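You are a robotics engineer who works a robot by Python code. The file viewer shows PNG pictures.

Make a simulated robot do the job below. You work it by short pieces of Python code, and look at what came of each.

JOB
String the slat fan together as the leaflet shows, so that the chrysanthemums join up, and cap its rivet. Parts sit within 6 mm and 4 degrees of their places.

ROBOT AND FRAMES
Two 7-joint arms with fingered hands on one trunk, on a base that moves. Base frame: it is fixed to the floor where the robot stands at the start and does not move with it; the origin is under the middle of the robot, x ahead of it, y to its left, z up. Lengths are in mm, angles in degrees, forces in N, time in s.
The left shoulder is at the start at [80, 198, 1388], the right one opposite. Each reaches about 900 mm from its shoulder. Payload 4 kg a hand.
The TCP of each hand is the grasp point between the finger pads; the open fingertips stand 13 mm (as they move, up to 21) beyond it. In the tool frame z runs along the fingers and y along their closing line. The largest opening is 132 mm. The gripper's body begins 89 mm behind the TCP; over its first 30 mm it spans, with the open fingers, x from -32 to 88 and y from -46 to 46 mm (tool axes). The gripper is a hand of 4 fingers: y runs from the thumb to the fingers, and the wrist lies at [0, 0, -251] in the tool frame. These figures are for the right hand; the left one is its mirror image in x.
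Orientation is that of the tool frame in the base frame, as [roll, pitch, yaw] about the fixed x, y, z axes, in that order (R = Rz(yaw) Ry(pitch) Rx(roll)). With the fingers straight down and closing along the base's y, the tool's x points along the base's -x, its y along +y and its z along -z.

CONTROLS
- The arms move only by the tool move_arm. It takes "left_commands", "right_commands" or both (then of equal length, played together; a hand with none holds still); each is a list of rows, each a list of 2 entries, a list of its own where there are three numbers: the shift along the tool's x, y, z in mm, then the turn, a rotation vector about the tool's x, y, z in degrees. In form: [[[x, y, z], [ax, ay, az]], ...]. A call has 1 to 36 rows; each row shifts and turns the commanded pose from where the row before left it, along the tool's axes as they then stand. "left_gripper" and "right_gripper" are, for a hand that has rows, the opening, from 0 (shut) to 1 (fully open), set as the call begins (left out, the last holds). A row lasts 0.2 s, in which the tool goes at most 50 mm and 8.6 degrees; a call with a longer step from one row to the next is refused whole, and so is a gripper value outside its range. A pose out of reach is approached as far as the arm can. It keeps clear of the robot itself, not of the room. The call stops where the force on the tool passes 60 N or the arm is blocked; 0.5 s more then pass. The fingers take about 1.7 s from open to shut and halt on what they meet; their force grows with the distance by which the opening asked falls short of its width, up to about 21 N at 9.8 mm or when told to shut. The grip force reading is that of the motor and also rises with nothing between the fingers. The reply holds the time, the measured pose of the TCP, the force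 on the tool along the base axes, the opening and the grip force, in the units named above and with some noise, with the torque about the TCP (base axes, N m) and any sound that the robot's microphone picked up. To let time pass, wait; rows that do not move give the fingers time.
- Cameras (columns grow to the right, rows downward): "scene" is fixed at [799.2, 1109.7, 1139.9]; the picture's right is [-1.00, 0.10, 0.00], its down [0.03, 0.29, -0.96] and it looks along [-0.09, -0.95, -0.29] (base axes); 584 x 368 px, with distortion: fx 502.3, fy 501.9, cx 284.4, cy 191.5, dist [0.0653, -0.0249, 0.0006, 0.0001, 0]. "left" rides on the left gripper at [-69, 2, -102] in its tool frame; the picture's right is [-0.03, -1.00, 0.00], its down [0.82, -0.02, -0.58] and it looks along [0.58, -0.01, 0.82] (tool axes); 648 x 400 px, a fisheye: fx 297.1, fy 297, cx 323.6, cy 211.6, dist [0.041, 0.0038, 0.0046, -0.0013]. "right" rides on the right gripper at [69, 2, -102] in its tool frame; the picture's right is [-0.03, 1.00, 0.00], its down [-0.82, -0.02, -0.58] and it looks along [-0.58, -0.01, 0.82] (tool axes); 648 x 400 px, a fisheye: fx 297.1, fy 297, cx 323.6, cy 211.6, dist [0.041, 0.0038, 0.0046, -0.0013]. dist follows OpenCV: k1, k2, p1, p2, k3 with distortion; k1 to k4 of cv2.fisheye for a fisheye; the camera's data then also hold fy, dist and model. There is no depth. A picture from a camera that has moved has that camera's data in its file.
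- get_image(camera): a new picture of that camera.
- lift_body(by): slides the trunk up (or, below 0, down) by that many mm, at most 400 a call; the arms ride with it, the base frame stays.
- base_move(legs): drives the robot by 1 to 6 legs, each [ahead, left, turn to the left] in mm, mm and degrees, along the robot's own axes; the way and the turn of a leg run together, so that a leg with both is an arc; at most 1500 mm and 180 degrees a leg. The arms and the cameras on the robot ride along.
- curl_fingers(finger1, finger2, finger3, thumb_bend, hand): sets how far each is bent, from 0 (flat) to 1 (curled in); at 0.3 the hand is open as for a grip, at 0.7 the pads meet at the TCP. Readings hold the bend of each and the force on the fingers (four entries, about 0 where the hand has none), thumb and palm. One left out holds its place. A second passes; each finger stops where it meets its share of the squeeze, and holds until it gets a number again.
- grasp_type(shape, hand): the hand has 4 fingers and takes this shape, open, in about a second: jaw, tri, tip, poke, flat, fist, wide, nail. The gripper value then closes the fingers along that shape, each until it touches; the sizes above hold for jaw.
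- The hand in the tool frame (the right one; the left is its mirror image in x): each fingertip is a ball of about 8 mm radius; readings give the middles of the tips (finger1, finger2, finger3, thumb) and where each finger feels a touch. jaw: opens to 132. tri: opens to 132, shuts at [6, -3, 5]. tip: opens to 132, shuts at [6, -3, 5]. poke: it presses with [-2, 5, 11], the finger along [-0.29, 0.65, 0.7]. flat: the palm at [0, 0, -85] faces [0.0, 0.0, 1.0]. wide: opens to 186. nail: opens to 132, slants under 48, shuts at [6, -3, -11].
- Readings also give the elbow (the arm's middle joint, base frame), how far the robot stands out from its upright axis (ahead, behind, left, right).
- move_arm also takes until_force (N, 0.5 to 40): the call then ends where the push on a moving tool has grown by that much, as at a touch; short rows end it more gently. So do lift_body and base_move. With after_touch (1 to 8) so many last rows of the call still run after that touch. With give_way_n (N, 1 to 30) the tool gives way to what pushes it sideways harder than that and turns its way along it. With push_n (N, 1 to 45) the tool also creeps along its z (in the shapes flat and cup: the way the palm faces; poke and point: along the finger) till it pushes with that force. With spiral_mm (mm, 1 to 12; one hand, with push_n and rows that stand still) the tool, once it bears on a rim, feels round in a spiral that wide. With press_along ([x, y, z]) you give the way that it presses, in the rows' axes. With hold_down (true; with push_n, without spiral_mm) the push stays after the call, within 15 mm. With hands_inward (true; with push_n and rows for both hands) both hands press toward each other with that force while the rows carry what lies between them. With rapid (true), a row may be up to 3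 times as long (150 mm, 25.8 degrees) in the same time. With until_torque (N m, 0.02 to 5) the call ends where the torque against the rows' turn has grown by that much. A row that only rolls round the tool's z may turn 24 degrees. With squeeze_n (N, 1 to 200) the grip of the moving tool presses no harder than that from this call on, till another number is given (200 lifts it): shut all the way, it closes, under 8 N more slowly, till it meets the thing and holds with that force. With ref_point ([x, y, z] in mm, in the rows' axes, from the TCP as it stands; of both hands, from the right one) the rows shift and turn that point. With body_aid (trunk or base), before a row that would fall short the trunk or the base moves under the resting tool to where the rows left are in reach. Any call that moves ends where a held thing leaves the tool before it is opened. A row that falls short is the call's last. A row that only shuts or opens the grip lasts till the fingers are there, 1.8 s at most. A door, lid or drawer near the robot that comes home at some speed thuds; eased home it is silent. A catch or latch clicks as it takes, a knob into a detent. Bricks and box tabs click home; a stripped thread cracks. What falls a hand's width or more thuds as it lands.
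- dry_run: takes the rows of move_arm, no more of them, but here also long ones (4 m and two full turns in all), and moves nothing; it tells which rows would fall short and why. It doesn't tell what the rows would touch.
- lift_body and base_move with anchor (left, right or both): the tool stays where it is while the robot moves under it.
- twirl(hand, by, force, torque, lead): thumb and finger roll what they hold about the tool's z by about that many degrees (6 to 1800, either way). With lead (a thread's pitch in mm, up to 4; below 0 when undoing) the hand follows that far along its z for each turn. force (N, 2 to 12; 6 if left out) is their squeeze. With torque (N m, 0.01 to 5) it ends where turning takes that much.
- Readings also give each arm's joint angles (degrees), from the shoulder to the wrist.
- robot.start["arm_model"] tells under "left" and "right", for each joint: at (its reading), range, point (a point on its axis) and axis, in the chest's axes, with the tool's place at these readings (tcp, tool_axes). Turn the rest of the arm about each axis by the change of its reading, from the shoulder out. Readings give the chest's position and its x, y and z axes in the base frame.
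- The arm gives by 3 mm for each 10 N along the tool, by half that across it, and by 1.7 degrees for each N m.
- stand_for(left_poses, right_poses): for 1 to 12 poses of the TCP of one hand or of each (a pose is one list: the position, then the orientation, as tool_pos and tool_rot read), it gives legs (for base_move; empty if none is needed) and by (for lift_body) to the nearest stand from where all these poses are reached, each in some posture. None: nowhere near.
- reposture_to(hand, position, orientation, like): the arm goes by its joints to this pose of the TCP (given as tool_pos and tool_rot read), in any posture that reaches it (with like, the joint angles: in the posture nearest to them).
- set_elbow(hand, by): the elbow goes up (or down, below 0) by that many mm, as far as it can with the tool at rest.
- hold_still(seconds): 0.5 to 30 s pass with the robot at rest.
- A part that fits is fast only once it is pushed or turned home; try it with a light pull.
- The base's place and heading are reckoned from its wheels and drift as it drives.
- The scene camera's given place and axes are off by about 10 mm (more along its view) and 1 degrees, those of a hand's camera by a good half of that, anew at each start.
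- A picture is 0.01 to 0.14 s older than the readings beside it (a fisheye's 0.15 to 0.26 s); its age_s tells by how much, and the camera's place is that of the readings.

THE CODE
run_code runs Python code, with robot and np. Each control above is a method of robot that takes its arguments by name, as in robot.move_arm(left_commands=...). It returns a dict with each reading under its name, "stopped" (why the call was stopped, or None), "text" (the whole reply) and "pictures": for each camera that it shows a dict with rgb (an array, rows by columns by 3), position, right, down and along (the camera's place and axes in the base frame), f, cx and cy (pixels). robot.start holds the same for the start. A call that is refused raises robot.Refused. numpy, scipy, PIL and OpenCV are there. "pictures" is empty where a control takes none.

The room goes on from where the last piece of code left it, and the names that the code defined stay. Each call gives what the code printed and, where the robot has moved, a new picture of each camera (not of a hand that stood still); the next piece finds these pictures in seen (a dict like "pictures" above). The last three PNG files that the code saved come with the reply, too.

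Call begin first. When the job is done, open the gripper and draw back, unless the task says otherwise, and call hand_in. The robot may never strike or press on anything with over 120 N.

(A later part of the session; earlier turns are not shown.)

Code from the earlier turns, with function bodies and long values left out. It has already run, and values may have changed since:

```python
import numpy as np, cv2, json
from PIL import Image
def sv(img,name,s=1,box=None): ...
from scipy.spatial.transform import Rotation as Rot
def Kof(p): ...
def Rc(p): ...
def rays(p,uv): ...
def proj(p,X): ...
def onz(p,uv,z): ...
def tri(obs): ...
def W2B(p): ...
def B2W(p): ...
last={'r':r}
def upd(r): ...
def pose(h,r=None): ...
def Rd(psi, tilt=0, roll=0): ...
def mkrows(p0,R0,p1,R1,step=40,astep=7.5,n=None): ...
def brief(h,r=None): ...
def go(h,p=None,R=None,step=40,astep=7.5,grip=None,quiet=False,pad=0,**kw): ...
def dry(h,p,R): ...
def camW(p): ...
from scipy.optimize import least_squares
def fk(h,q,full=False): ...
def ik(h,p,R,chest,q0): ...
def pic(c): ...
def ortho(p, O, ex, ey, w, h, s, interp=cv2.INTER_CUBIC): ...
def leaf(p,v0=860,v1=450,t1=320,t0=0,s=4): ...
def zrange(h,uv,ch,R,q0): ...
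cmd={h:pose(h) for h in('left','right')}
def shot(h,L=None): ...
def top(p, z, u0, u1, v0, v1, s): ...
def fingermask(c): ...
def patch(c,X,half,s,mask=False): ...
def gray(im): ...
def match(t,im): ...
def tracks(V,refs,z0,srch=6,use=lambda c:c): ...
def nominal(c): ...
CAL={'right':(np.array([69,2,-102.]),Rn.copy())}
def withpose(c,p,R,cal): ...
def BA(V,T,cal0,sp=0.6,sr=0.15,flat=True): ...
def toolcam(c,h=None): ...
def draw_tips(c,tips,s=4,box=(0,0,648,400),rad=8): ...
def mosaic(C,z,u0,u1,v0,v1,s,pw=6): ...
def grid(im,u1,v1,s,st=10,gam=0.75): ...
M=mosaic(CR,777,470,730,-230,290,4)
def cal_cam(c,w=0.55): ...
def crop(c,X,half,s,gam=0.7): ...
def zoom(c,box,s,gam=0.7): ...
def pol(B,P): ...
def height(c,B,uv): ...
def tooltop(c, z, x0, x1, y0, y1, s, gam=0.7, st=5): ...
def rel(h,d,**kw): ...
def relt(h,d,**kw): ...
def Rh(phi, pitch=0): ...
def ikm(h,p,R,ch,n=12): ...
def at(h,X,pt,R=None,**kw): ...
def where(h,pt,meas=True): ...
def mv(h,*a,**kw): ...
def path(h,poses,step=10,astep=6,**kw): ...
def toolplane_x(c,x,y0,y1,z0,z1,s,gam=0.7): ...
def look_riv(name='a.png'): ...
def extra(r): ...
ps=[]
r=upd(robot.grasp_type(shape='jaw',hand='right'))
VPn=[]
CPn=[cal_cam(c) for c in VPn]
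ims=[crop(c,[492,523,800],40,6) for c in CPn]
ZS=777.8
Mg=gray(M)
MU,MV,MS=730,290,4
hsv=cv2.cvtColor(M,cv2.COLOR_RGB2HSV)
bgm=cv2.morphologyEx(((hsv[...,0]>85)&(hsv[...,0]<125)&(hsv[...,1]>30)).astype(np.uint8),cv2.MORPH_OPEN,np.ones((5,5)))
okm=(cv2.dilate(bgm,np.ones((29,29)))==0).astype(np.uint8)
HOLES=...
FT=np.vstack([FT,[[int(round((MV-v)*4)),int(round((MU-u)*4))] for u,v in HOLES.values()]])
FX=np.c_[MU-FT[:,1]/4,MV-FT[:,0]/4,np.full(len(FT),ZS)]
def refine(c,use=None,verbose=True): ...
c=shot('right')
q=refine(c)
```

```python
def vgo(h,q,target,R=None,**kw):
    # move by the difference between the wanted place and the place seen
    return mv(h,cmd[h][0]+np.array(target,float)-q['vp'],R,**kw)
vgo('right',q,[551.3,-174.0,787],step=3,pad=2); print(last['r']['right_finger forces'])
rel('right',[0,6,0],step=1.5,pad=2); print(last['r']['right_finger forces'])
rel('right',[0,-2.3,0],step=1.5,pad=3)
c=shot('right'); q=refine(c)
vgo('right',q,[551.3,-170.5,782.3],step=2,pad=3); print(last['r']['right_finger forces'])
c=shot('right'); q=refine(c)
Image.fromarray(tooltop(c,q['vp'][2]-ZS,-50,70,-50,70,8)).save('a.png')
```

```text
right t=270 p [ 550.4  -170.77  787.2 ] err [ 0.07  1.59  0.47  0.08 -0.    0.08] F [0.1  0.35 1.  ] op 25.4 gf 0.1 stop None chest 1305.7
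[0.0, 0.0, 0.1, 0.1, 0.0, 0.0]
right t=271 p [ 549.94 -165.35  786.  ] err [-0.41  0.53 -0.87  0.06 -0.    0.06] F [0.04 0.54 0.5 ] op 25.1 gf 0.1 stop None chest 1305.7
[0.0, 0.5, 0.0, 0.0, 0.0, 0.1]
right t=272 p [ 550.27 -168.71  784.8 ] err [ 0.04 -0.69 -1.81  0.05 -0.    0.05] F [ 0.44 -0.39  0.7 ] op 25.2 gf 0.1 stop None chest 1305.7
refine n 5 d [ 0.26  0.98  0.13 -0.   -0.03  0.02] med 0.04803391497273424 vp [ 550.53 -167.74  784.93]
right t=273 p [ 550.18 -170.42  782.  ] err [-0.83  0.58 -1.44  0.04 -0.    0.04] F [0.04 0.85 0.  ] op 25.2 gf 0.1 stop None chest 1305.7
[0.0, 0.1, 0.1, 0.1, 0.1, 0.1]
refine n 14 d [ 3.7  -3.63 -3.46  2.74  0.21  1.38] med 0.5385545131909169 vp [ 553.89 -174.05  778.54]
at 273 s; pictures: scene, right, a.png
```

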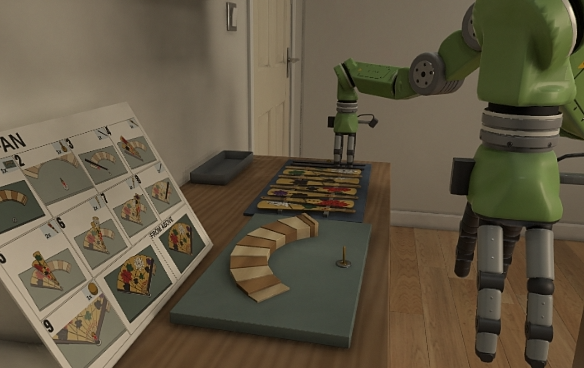

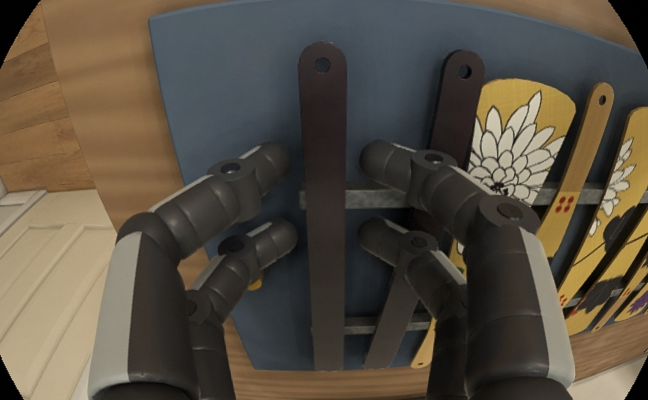

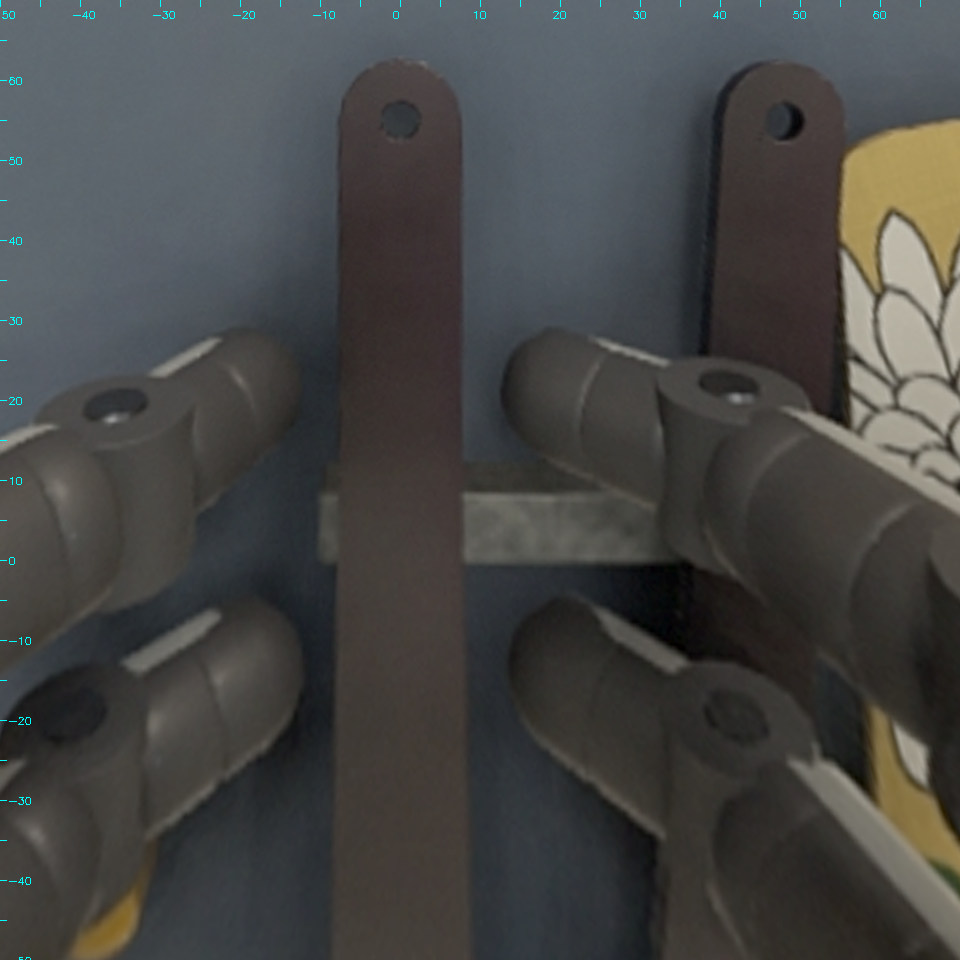

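```python
for i in range(5):
    r=rel('right',[0,0,-0.8],pad=3,quiet=True); c=shot('right'); q=refine(c,use=lambda X:X[1]>-60 or X[1]<-160)
    print(pose('right')[0],cmd['right'][0][2],r['right_mean force'],r['right_finger forces'])
    if sum(r['right_finger forces'])>0.7: break
```

```text
refine n 5 d [ 1.52  0.48  0.71  0.   -0.03  0.01] med 0.049538246009831255 vp [ 551.7  -169.93  782.71]
[ 550.18 -170.42  782.  ] 782.1465969272884 [0.19, -0.07, 0.13] [0.0, 0.2, 0.1, 0.0, 0.0, 0.1]
refine n 5 d [ 1.6   0.46  0.65  0.   -0.03  0.01] med 0.04995418654533523 vp [ 552.23 -169.71  782.45]
[ 550.63 -170.17  781.8 ] 781.4826178491019 [-0.77, -0.27, 2.17] [0.3, 0.8, 1.2, 0.0, 0.0, 0.0]
at 275 s; pictures: scene
```

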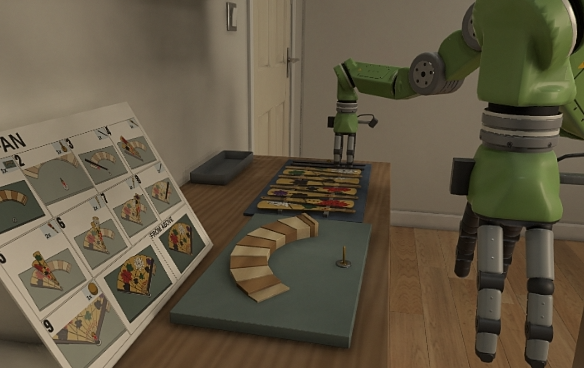

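```python
r=mv('right',grip=0.0,squeeze_n=4,pad=6); print(r['right_finger forces'],r['right_fingertips'])
cs=[shot('right')]
r=rel('right',[0,0,5],step=2.5,pad=2); print(r['right_finger forces']); cs.append(shot('right'))
for i in range(2):
    r=upd(robot.hold_still(seconds=8)); print(r['right_finger forces'],r['right_opening'],extra(r)); cs.append(shot('right'))
Image.fromarray(np.hstack([zoom(c,(280,30,370,390),3) for c in cs]+[zoom(pic('scene'),(260,120,380,210),12)[:1080,:700]])).save('a.png')
```

```text
right t=277 p [ 551.9  -169.87  781.8 ] err [ 1.3   0.67  0.32  0.02 -0.    0.02] F [0.33 0.63 2.5 ] op 12.8 gf 4.7 stop None chest 1305.7
[4.0, 4.6, 4.2, 0.1, 4.6, 0.0] [[17.8, 15.1, 4.6], [-17.9, 14.1, 5.1], [-18.7, -14.3, 4.6], [18.7, -13.1, 5.0]]
right t=278 p [ 551.02 -169.73  786.5 ] err [ 0.02  0.61 -0.08  0.02 -0.    0.02] F [-0.41 -0.03  0.  ] op 12.7 gf 4.0 stop None chest 1305.7
[3.9, 3.7, 3.5, 0.0, 3.9, 0.0]
[3.8, 3.7, 3.5, 0.1, 3.8, 0.0] 12.7 []
[3.8, 3.9, 3.9, 0.0, 3.8, 0.1] 12.1 []
at 294 s; pictures: scene, right, a.png
```

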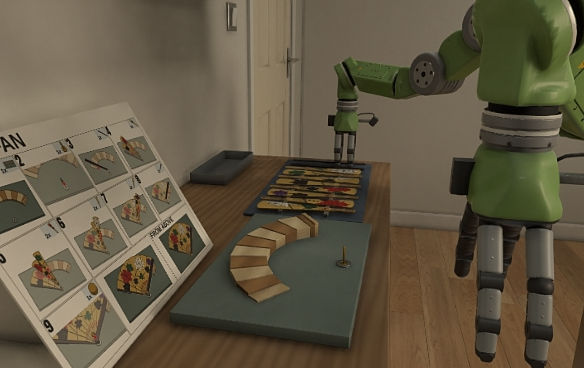

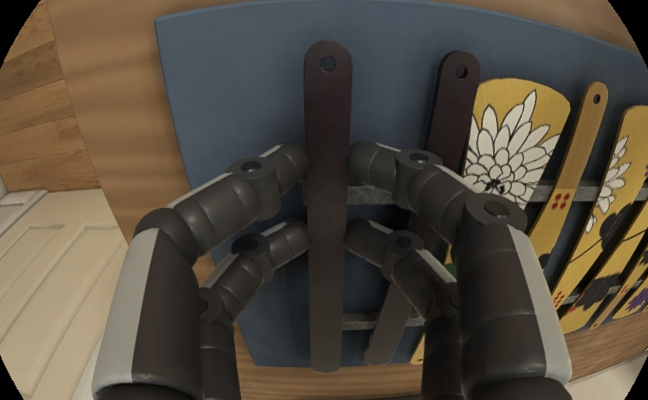

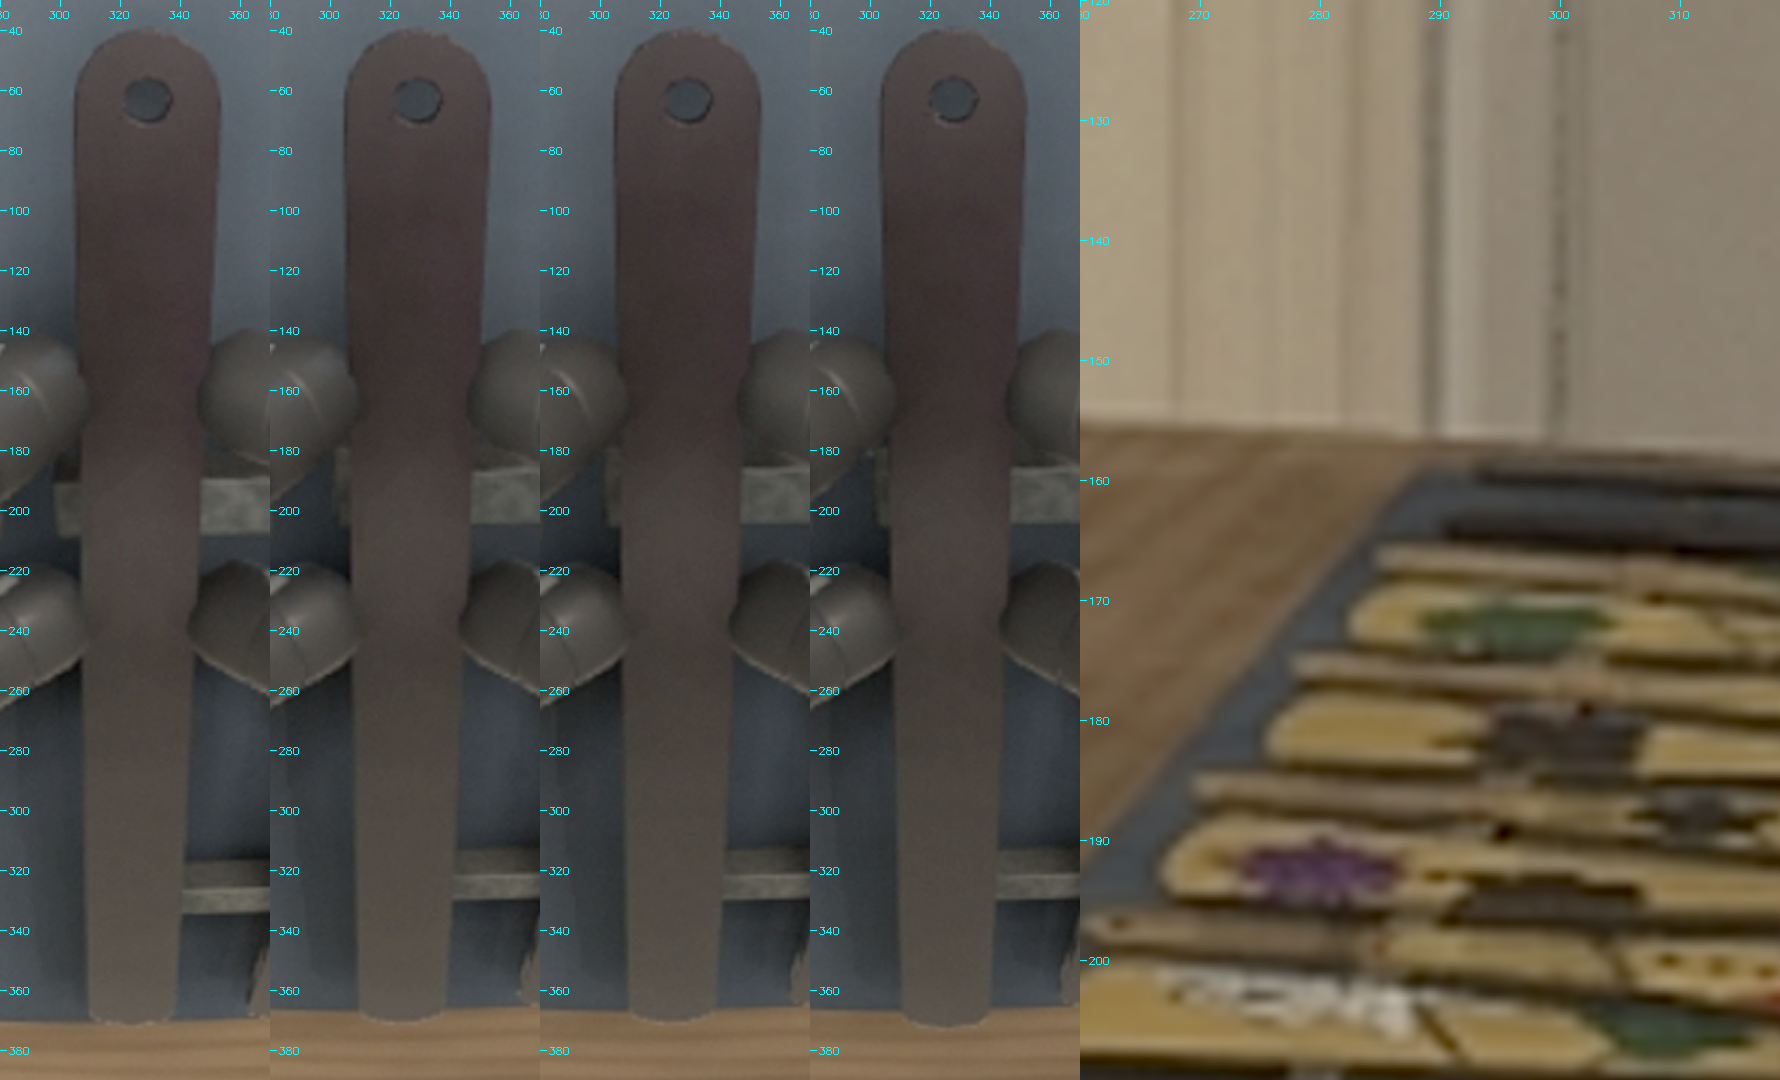

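```python
PIN=np.array([490.8,523.3,812.5])
def dirv(a): return np.array([np.cos(np.radians(a)),np.sin(np.radians(a)),0])
rel('right',[0,0,50],step=10,quiet=True)
HOLE=np.array([54.3,1.2,5.3])
al=52.5; R=Rd(180+al)
r=path('right',[([545,300,840],Rd(180)),([540,480,840],Rd(200)),(PIN+[0,0,16]+14*dirv(al)-R@HOLE,R)],step=25,astep=4,pad=3)
c=shot('right'); q=cal_cam(c); zt=q['position'][2]+CAL['right'][0][2]; print(zt,extra(r))
Image.fromarray(np.hstack([tooltop(c,5.3,35,80,-22,22,14),tooltop(c,zt-812.5,35,80,-22,22,14)])).save('a.png')
Image.fromarray(tooltop(c,5.3,-170,80,-60,60,4,st=10)).save('b.png')
```

```text
right t=304 [532.26 578.94 832.5 ] err [-1.07  2.18 -1.3 ] F [-0.61 -0.4   0.1 ] op 11.7 [4.0, 3.9, 3.7, 0.0, 4.2, 0.0]
832.9092554090563 []
at 304 s; pictures: scene, right, a.png, b.png
```

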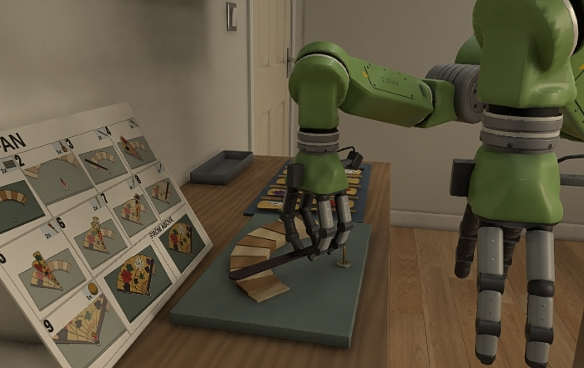

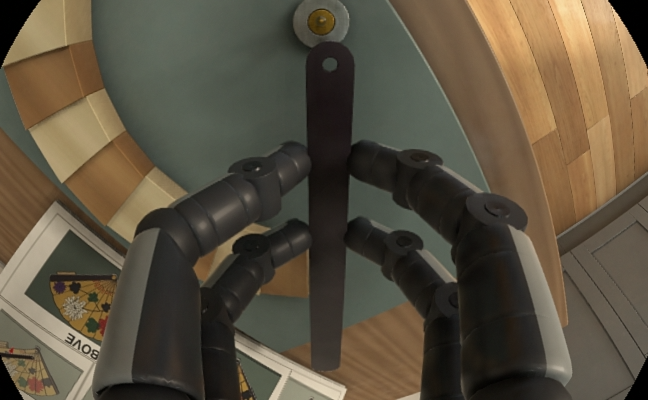

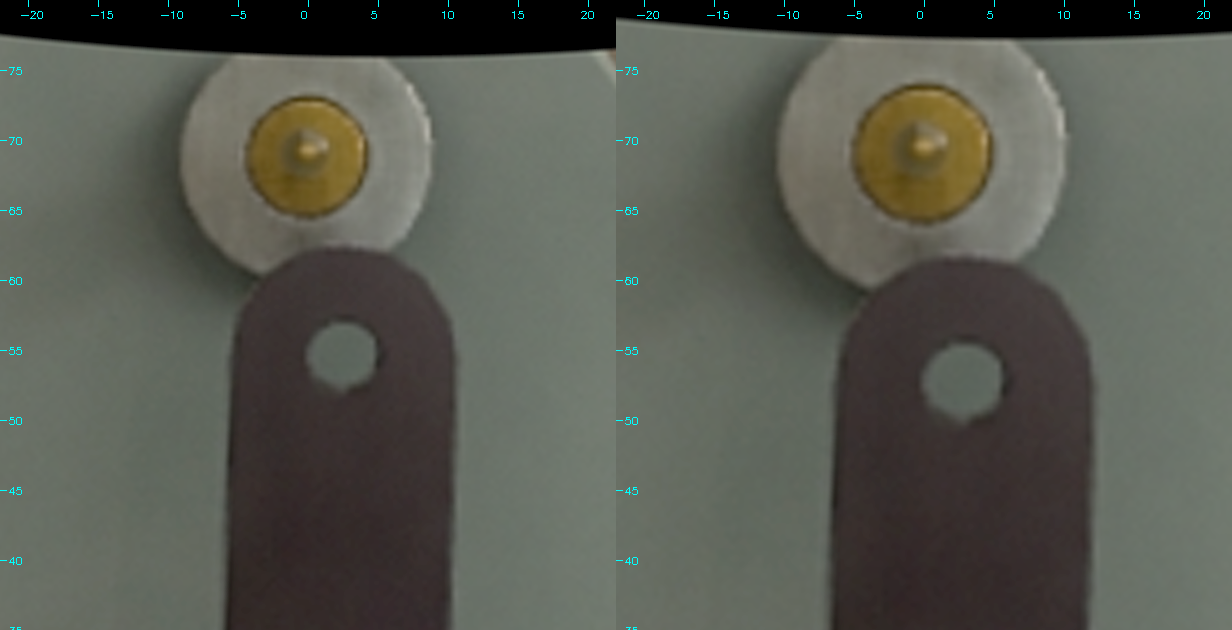

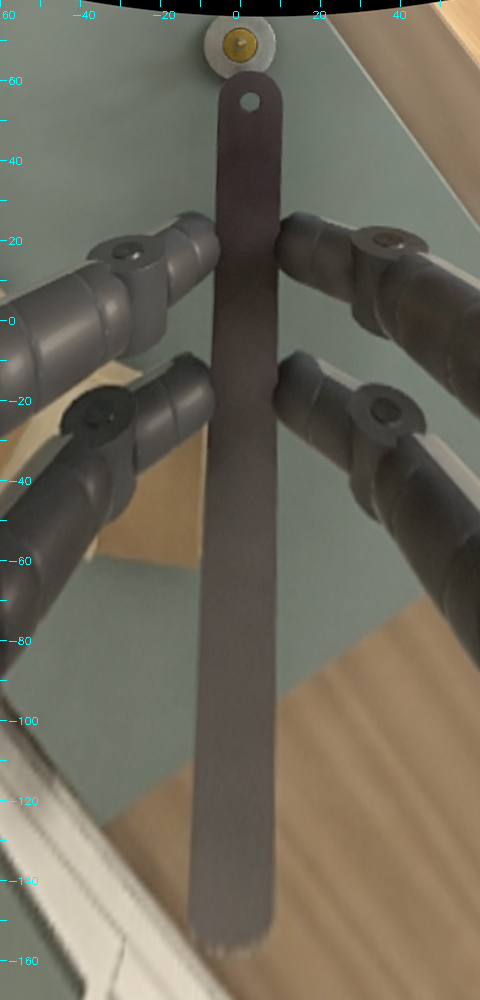

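```python
def adj(dt=(0,0,0),dpsi=0,pt=None,**kw):
    # shift the point pt by dt (tool axes) and turn about the vertical through it
    p,R=cmd['right']; pt=HOLE if pt is None else pt
    X=p+R@pt+R@np.array(dt,float); R1=Rot.from_euler('z',dpsi,degrees=True).as_matrix()@R
    return mv('right',X-R1@pt,R1,**kw)
def ztool(c): return cal_cam(c)['position'][2]+CAL['right'][0][2]
def holeview(c,name='a.png',ex=None):
    zt=ztool(c); a=tooltop(c,HOLE[2],HOLE[0]-15,HOLE[0]+17,-16,16,20); b=tooltop(c,zt-812.5,HOLE[0]-15,HOLE[0]+17,-16,16,20)
    for im in(a,b): cv2.drawMarker(im,(int((HOLE[1]+16)*20),17*20),(0,255,0),cv2.MARKER_CROSS,14,1)
    Image.fromarray(np.hstack([a,b])).save(name); print('tcp z',zt)
HOLE=np.array([54.7,2.5,5.3])
adj([14.9,-2.4,8],1.3,step=5,pad=3)
c=shot('right'); holeview(c)
```

```text
right t=306 p [524.53 564.95 825.7 ] err [-0.35  0.03  0.29 -0.2  -0.1   0.  ] F [-0.66  0.1   0.2 ] op 11.7 gf 3.2 stop None chest 1299.8
tcp z 825.7251161043367
at 306 s; pictures: scene, right, a.png
```

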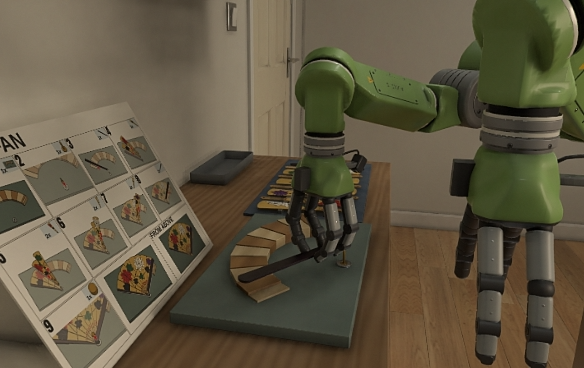

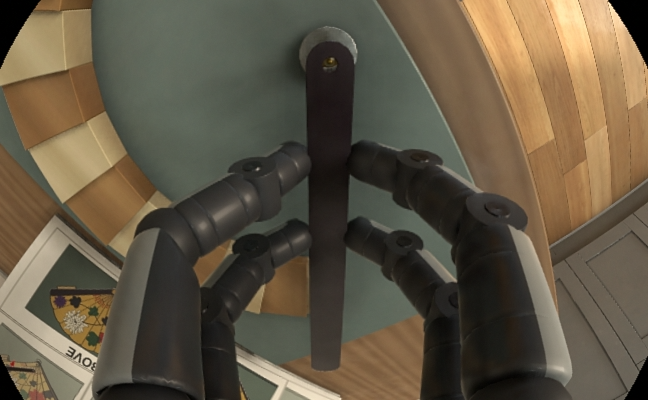

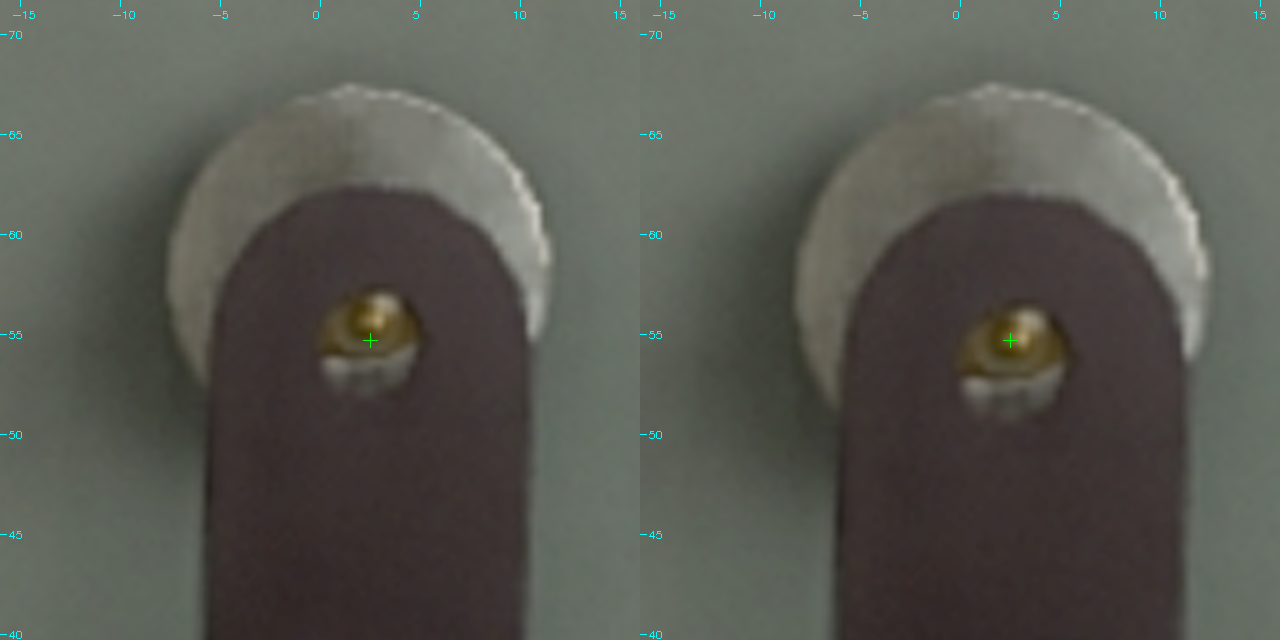

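```python
r=rel('right',[0,0,-15],step=2.5,pad=3); print(r['right_mean force'],r['right_finger forces'],extra(r))
c=shot('right'); holeview(c,'a.png')
if r['right_mean force'][2]<1:
    p=cmd['right'][0].copy(); p[2]=795.3
    r=mv('right',p,step=2.5,pad=3); print(r['right_mean force'],r['right_finger forces'],extra(r))
    c=shot('right'); q=cal_cam(c)
    Image.fromarray(grid(top(q,785,470,660,500,710,5),660,710,5)).save('b.png')
```

```text
right t=307 p [524.84 564.63 810.4 ] err [ 0.06 -0.3  -0.1  -0.16 -0.08  0.  ] F [-0.08  0.92 -0.2 ] op 11.9 gf 3.8 stop None chest 1299.8
[0.14, 0.96, 0.5] [4.2, 3.4, 3.6, 0.1, 3.8, 0.0] []
tcp z 810.5470211043367
right t=310 p [525.74 565.75 793.7 ] err [ 0.95  0.91 -1.6  -0.13 -0.07  0.  ] F [-0.21  0.98 -0.2 ] op 13.4 gf 4.1 stop None chest 1299.8
[0.16, 0.65, -0.06] [4.1, 3.4, 3.6, 0.0, 3.8, 0.0] []
at 310 s; pictures: scene, right, a.png, b.png
```

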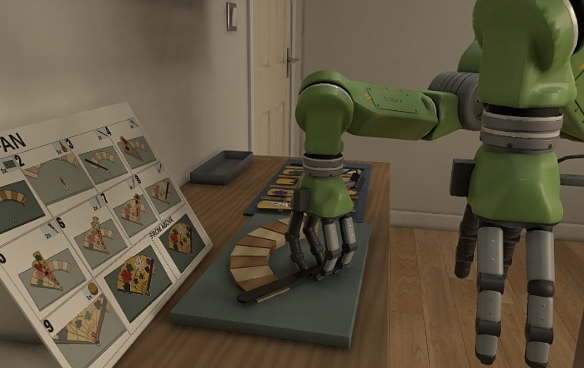

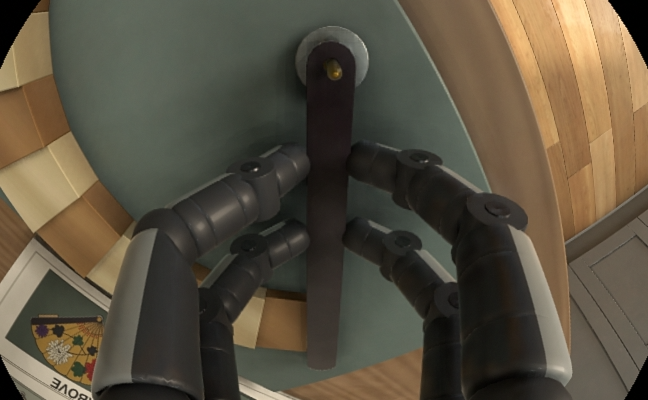

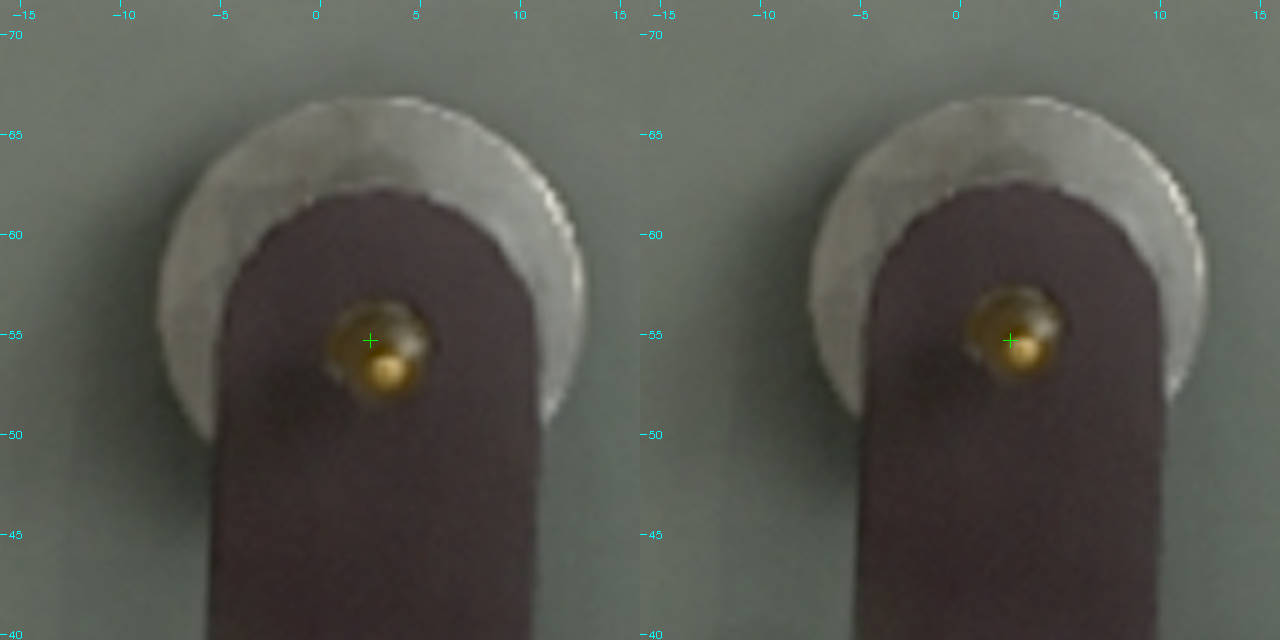

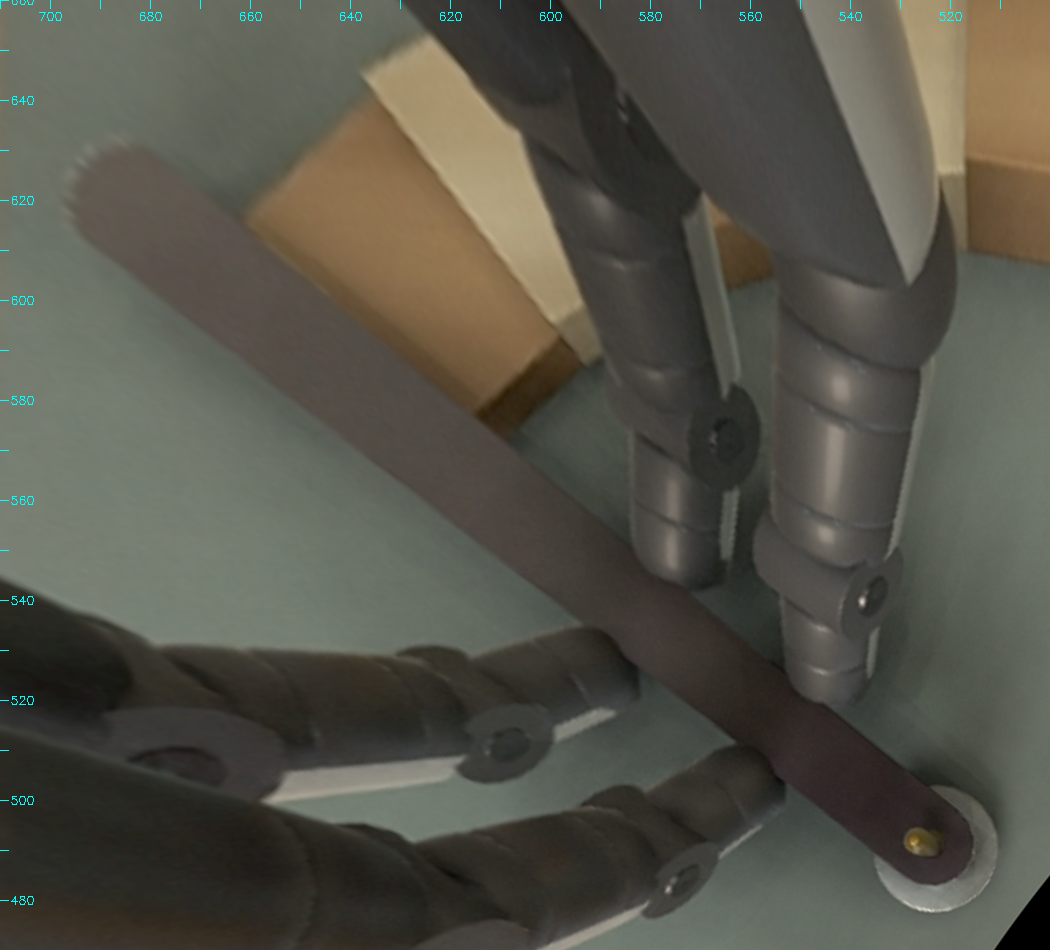

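```python
HOLE=np.array([54.5,3,5.3])
adj([0,0.5,0],1.2,pad=3)
c=shot('right'); a=grid(top(cal_cam(c),785,540,640,590,710,5),640,710,5)
r=mv('right',grip=0.2,pad=5); print(extra(r))
rel('right',[0,0,35],step=7,quiet=True)
def overview(al,z,name='b.png',r0=140,h=875):
    mv('right',np.r_[(PIN+dirv(al)*r0)[:2],h],Rd(180+al),grip=0.9,pad=5,quiet=True)
    c=shot('right'); q=cal_cam(c)
    im=ortho(q,np.r_[PIN[:2],z]+dirv(al)*225+dirv(al+90)*75,-dirv(al+90),-dirv(al),150,165,6)
    Image.fromarray((255*(im/255.)**0.7).astype(np.uint8)).save(name); return c
c=overview(45,785.1)
Image.fromarray(a).save('a.png')
```

```text
right t=310 p [524.32 565.93 793.8 ] err [ 0.54 -0.19 -1.02 -0.18  0.   -0.2 ] F [-0.72  0.61 -0.2 ] op 13.4 gf 3.9 stop None chest 1299.8
right t=313 p [524.35 565.83 793.8 ] err [ 0.41 -0.23 -0.71 -0.15  0.   -0.16] F [ 0.49 -0.89  0.7 ] op 24.6 gf 0.1 stop None chest 1299.8
[]
at 316 s; pictures: scene, right, b.png, a.png
```

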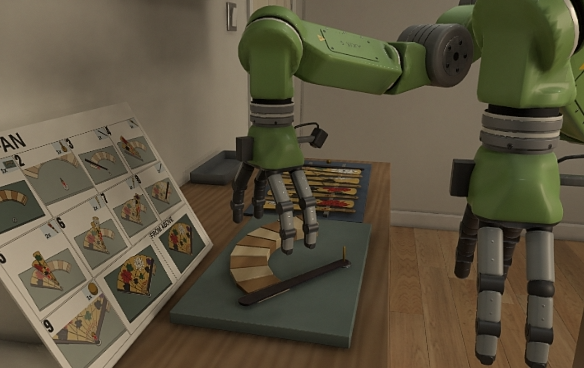

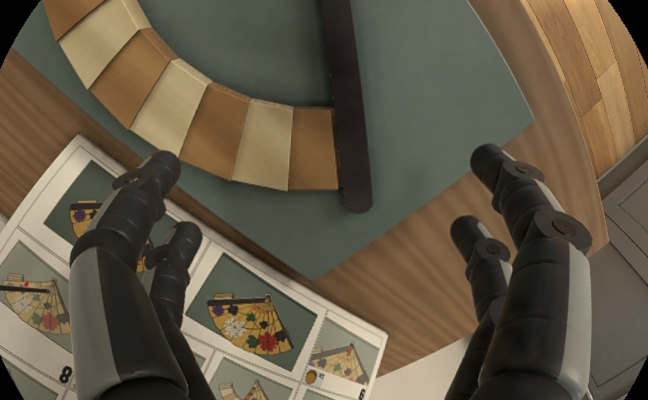

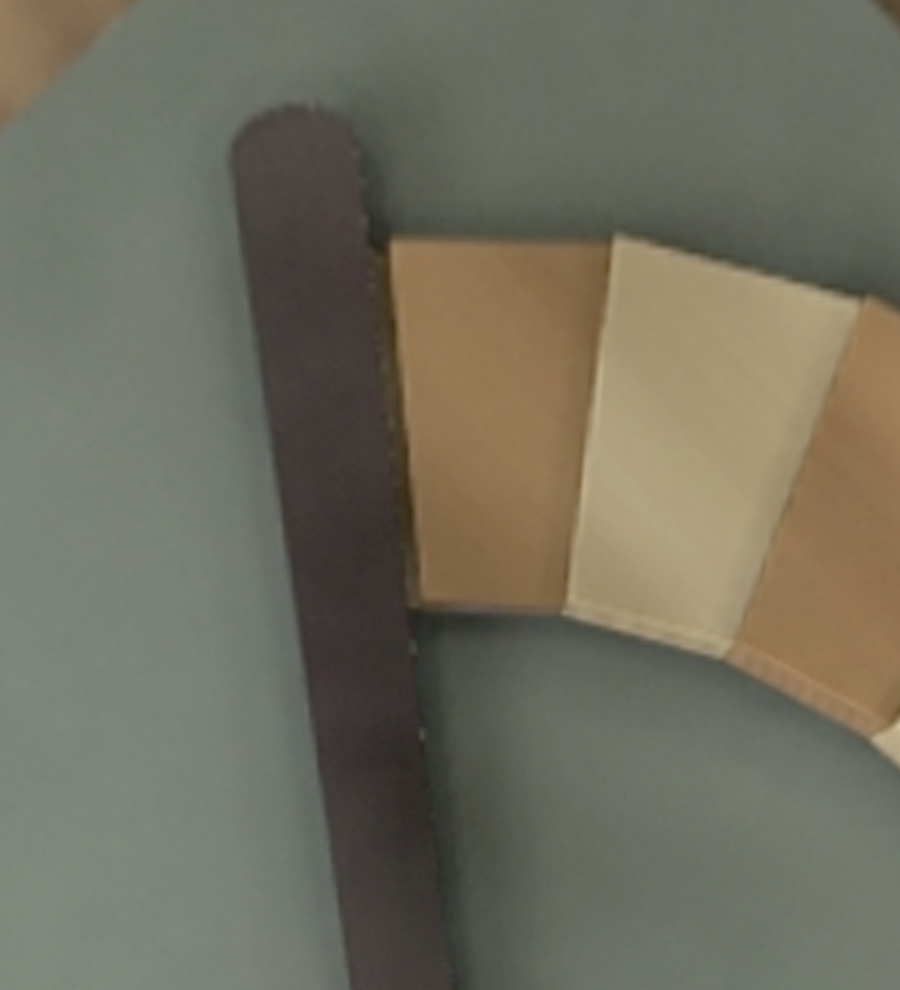

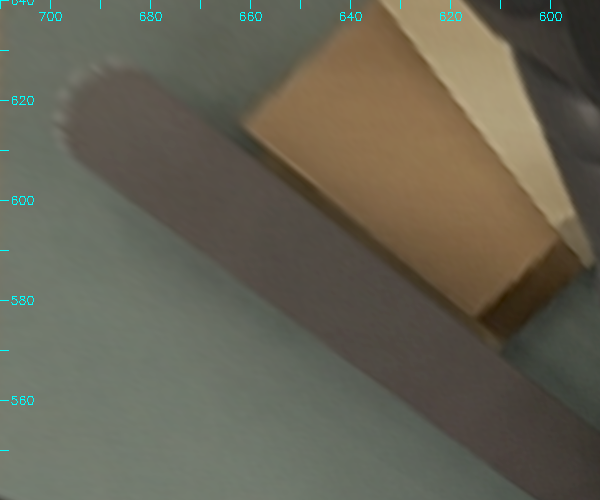

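```python
def onefinger():
    r=upd(robot.curl_fingers(finger1=0.62,finger2=0.1,finger3=0.1,thumb_bend=0.1,hand='right')); r=upd(robot.hold_still(seconds=1.2))
    return np.array(r['right_fingertips'][0])
def touch(zmin,fmin=0.5,st=0.7,pt=None):
    # lower in small steps till a finger feels fmin
    for i in range(30):
        r=rel('right',[0,0,-st],pad=1,quiet=True)
        if max(r['right_finger forces'])>fmin or where('right',pt,False)[2]<zmin: break
    print('touch',where('right',pt),r['right_finger forces']); return r
def stroke(al,ztop,d,rr=155,side=0,fmin=0.6):
    f=onefinger(); R=Rd(180+al,-6,6)
    X=np.r_[(PIN+dirv(al)*rr+dirv(al+90)*side)[:2],ztop+8+8]
    at('right',X+[0,0,15],f,R,step=25,quiet=True)
    at('right',X-[0,0,4],f,R,step=6,pad=1,quiet=True)
    touch(ztop+8-3,fmin,pt=f)
    r=rel('right',-dirv(al+90)*d,step=1.2,pad=2,quiet=True); print(r['right_finger forces'],r['right_mean force'],extra(r))
    rel('right',[0,0,4],step=2,quiet=True); rel('right',[0,0,30],step=15,quiet=True)
stroke(53,785.1,5.5,side=2)
c=overview(45,785.1)
```

```text
touch [581.97 648.38 790.64] [2.1, 0.0, 0.0, 0.0, 0.0, 0.0]
[0.3, 0.0, 0.1, 0.0, 0.0, 0.0] [-0.26, -0.18, 0.13] []
at 335 s; pictures: scene, b.png
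```

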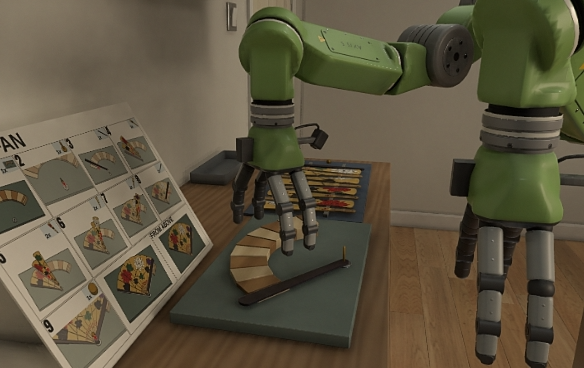

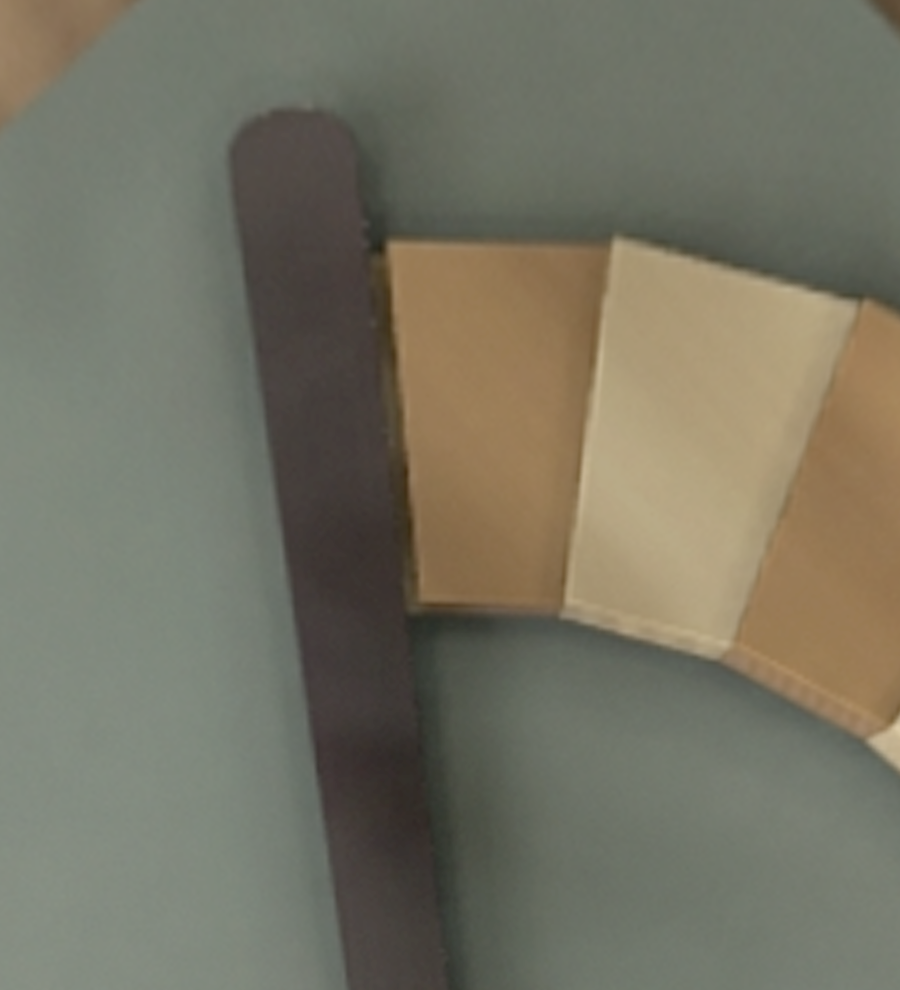

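```python
def nudge(al,zball,hw,rr=198,start=12,maxd=14,fmax=0.9):
    f=onefinger(); R=Rd(180+al,-6,4); n=dirv(al+90)
    X=np.r_[(PIN+dirv(al)*rr+n*(hw+start))[:2],zball]
    at('right',X+[0,0,20],f,R,step=25,quiet=True)
    at('right',X+[0,0,4],f,R,step=6,pad=2,quiet=True)
    r=at('right',X,f,R,step=2,pad=2,quiet=True); print('ball',where('right',f),r['right_finger forces'])
    for i in range(maxd):
        r=rel('right',-n*1.0,pad=1,quiet=True); print(i,r['right_finger forces'][0],end=' | ')
        if r['right_finger forces'][0]>fmax: break
    c=shot('right')
    rel('right',n*3+[0,0,1.5],step=2,quiet=True); rel('right',[0,0,30],step=15,quiet=True)
    return c
c1=nudge(53,789.8,11)
Image.fromarray(zoom(c1,(280,60,480,260),4)).save('a.png')
c=overview(45,785.1)
```

```text
cmd reset ['right hand out of reach, approached as far as the arm can: row 3 (row 3: the arm is stretched; short by 17.0 mm and 2.0 degrees)']
cmd reset ['right hand out of reach, approached as far as the arm can: row 1 (row 1: the arm is stretched; short by 5.0 mm and 0.0 degrees)']
cmd reset ['right hand out of reach, approached as far as the arm can: row 2 (row 2: the arm is stretched; short by 3.0 mm and 0.0 degrees)']
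ball [572.35 671.24 832.1 ] [0.0, 0.0, 0.0, 0.0, 0.0, 0.0]
0 0.0 | 1 0.0 | 2 0.1 | 3 0.1 | 4 0.0 | 5 0.0 | 6 0.1 | 7 0.0 | 8 0.1 | 9 0.0 | 10 0.1 | 11 0.0 | 12 0.0 | 13 0.0 |
at 352 s; pictures: scene, a.png, b.png
```

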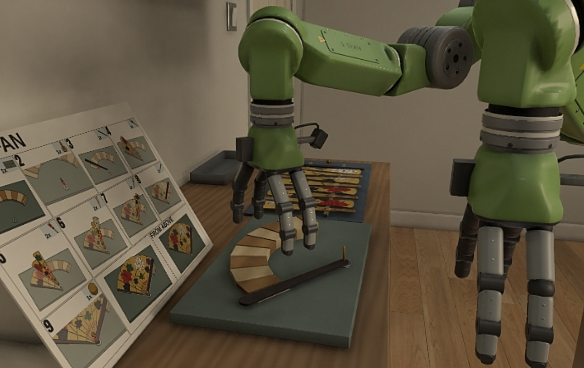

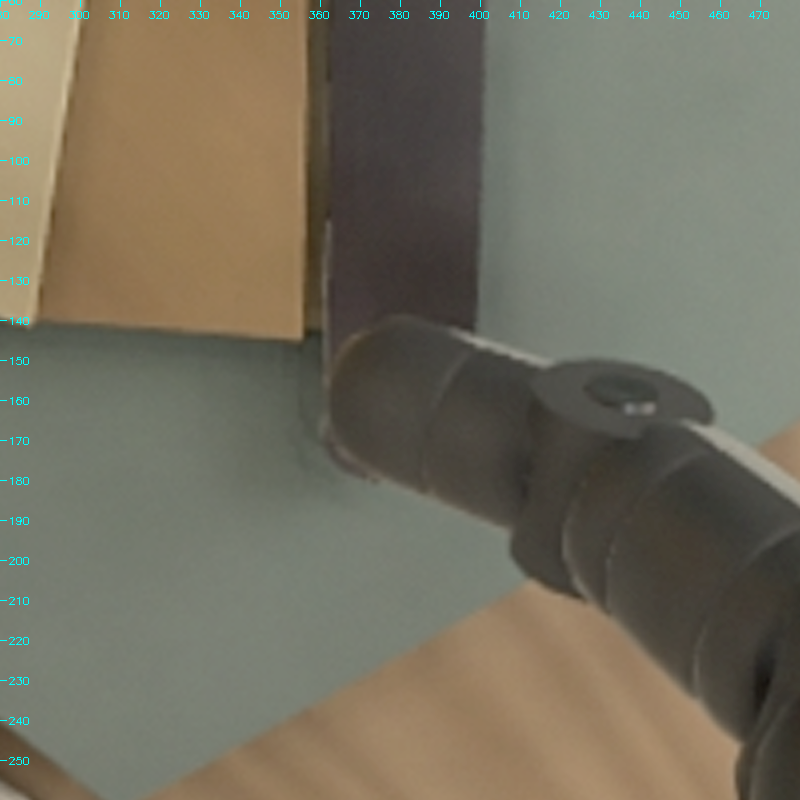

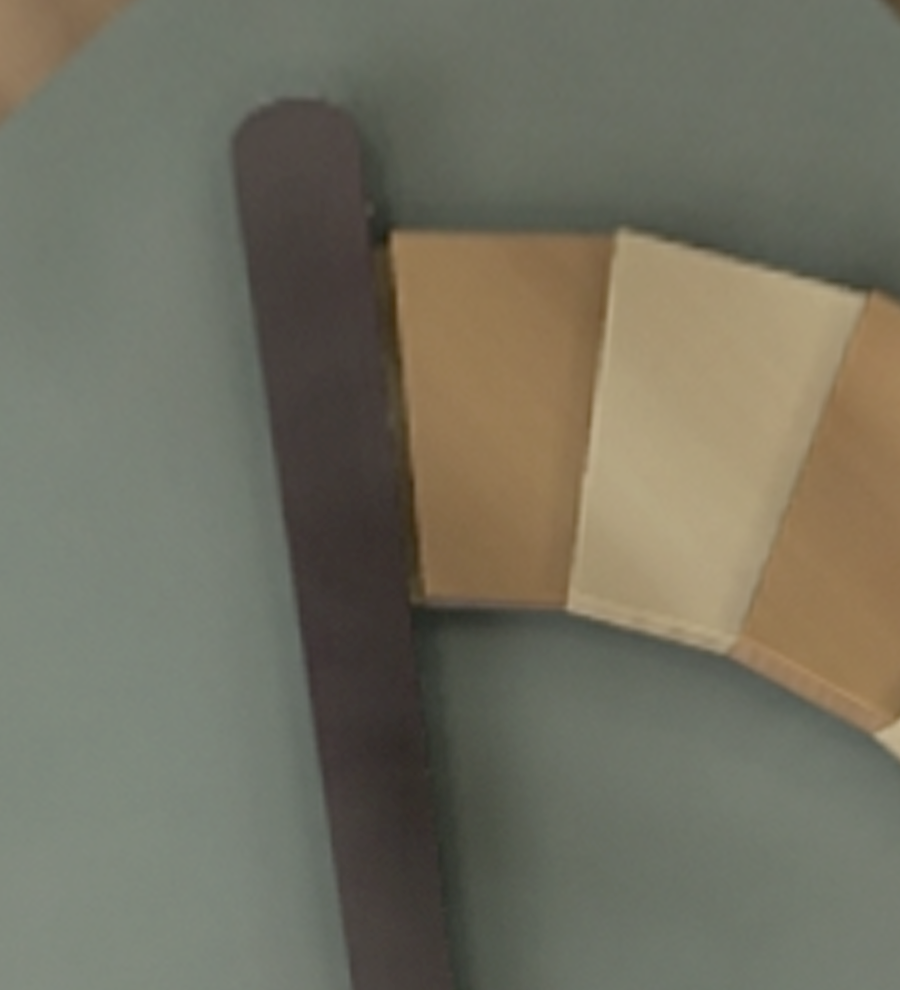

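```python
_mv2=mv
def mv(h,*a,**kw):
    r=_mv2(h,*a,**kw)
    if 'out of reach' in r['text']: raise RuntimeError('out of reach')
    if r['stopped'] and 'until_force' not in kw: raise RuntimeError(r['stopped'])
    if any('heard' in l for l in extra(r)): print(extra(r))
    return r
c1=nudge(53,789.8,9.6,rr=105)
Image.fromarray(zoom(c1,(280,60,480,260),4)).save('a.png')
c=overview(45,785.1)
```

```text
ball [537.05 622.51 792.22] [3.3, 0.1, 0.0, 0.1, 0.0, 0.0]
0 3.7 |
at 364 s; pictures: scene, a.png, b.png
```

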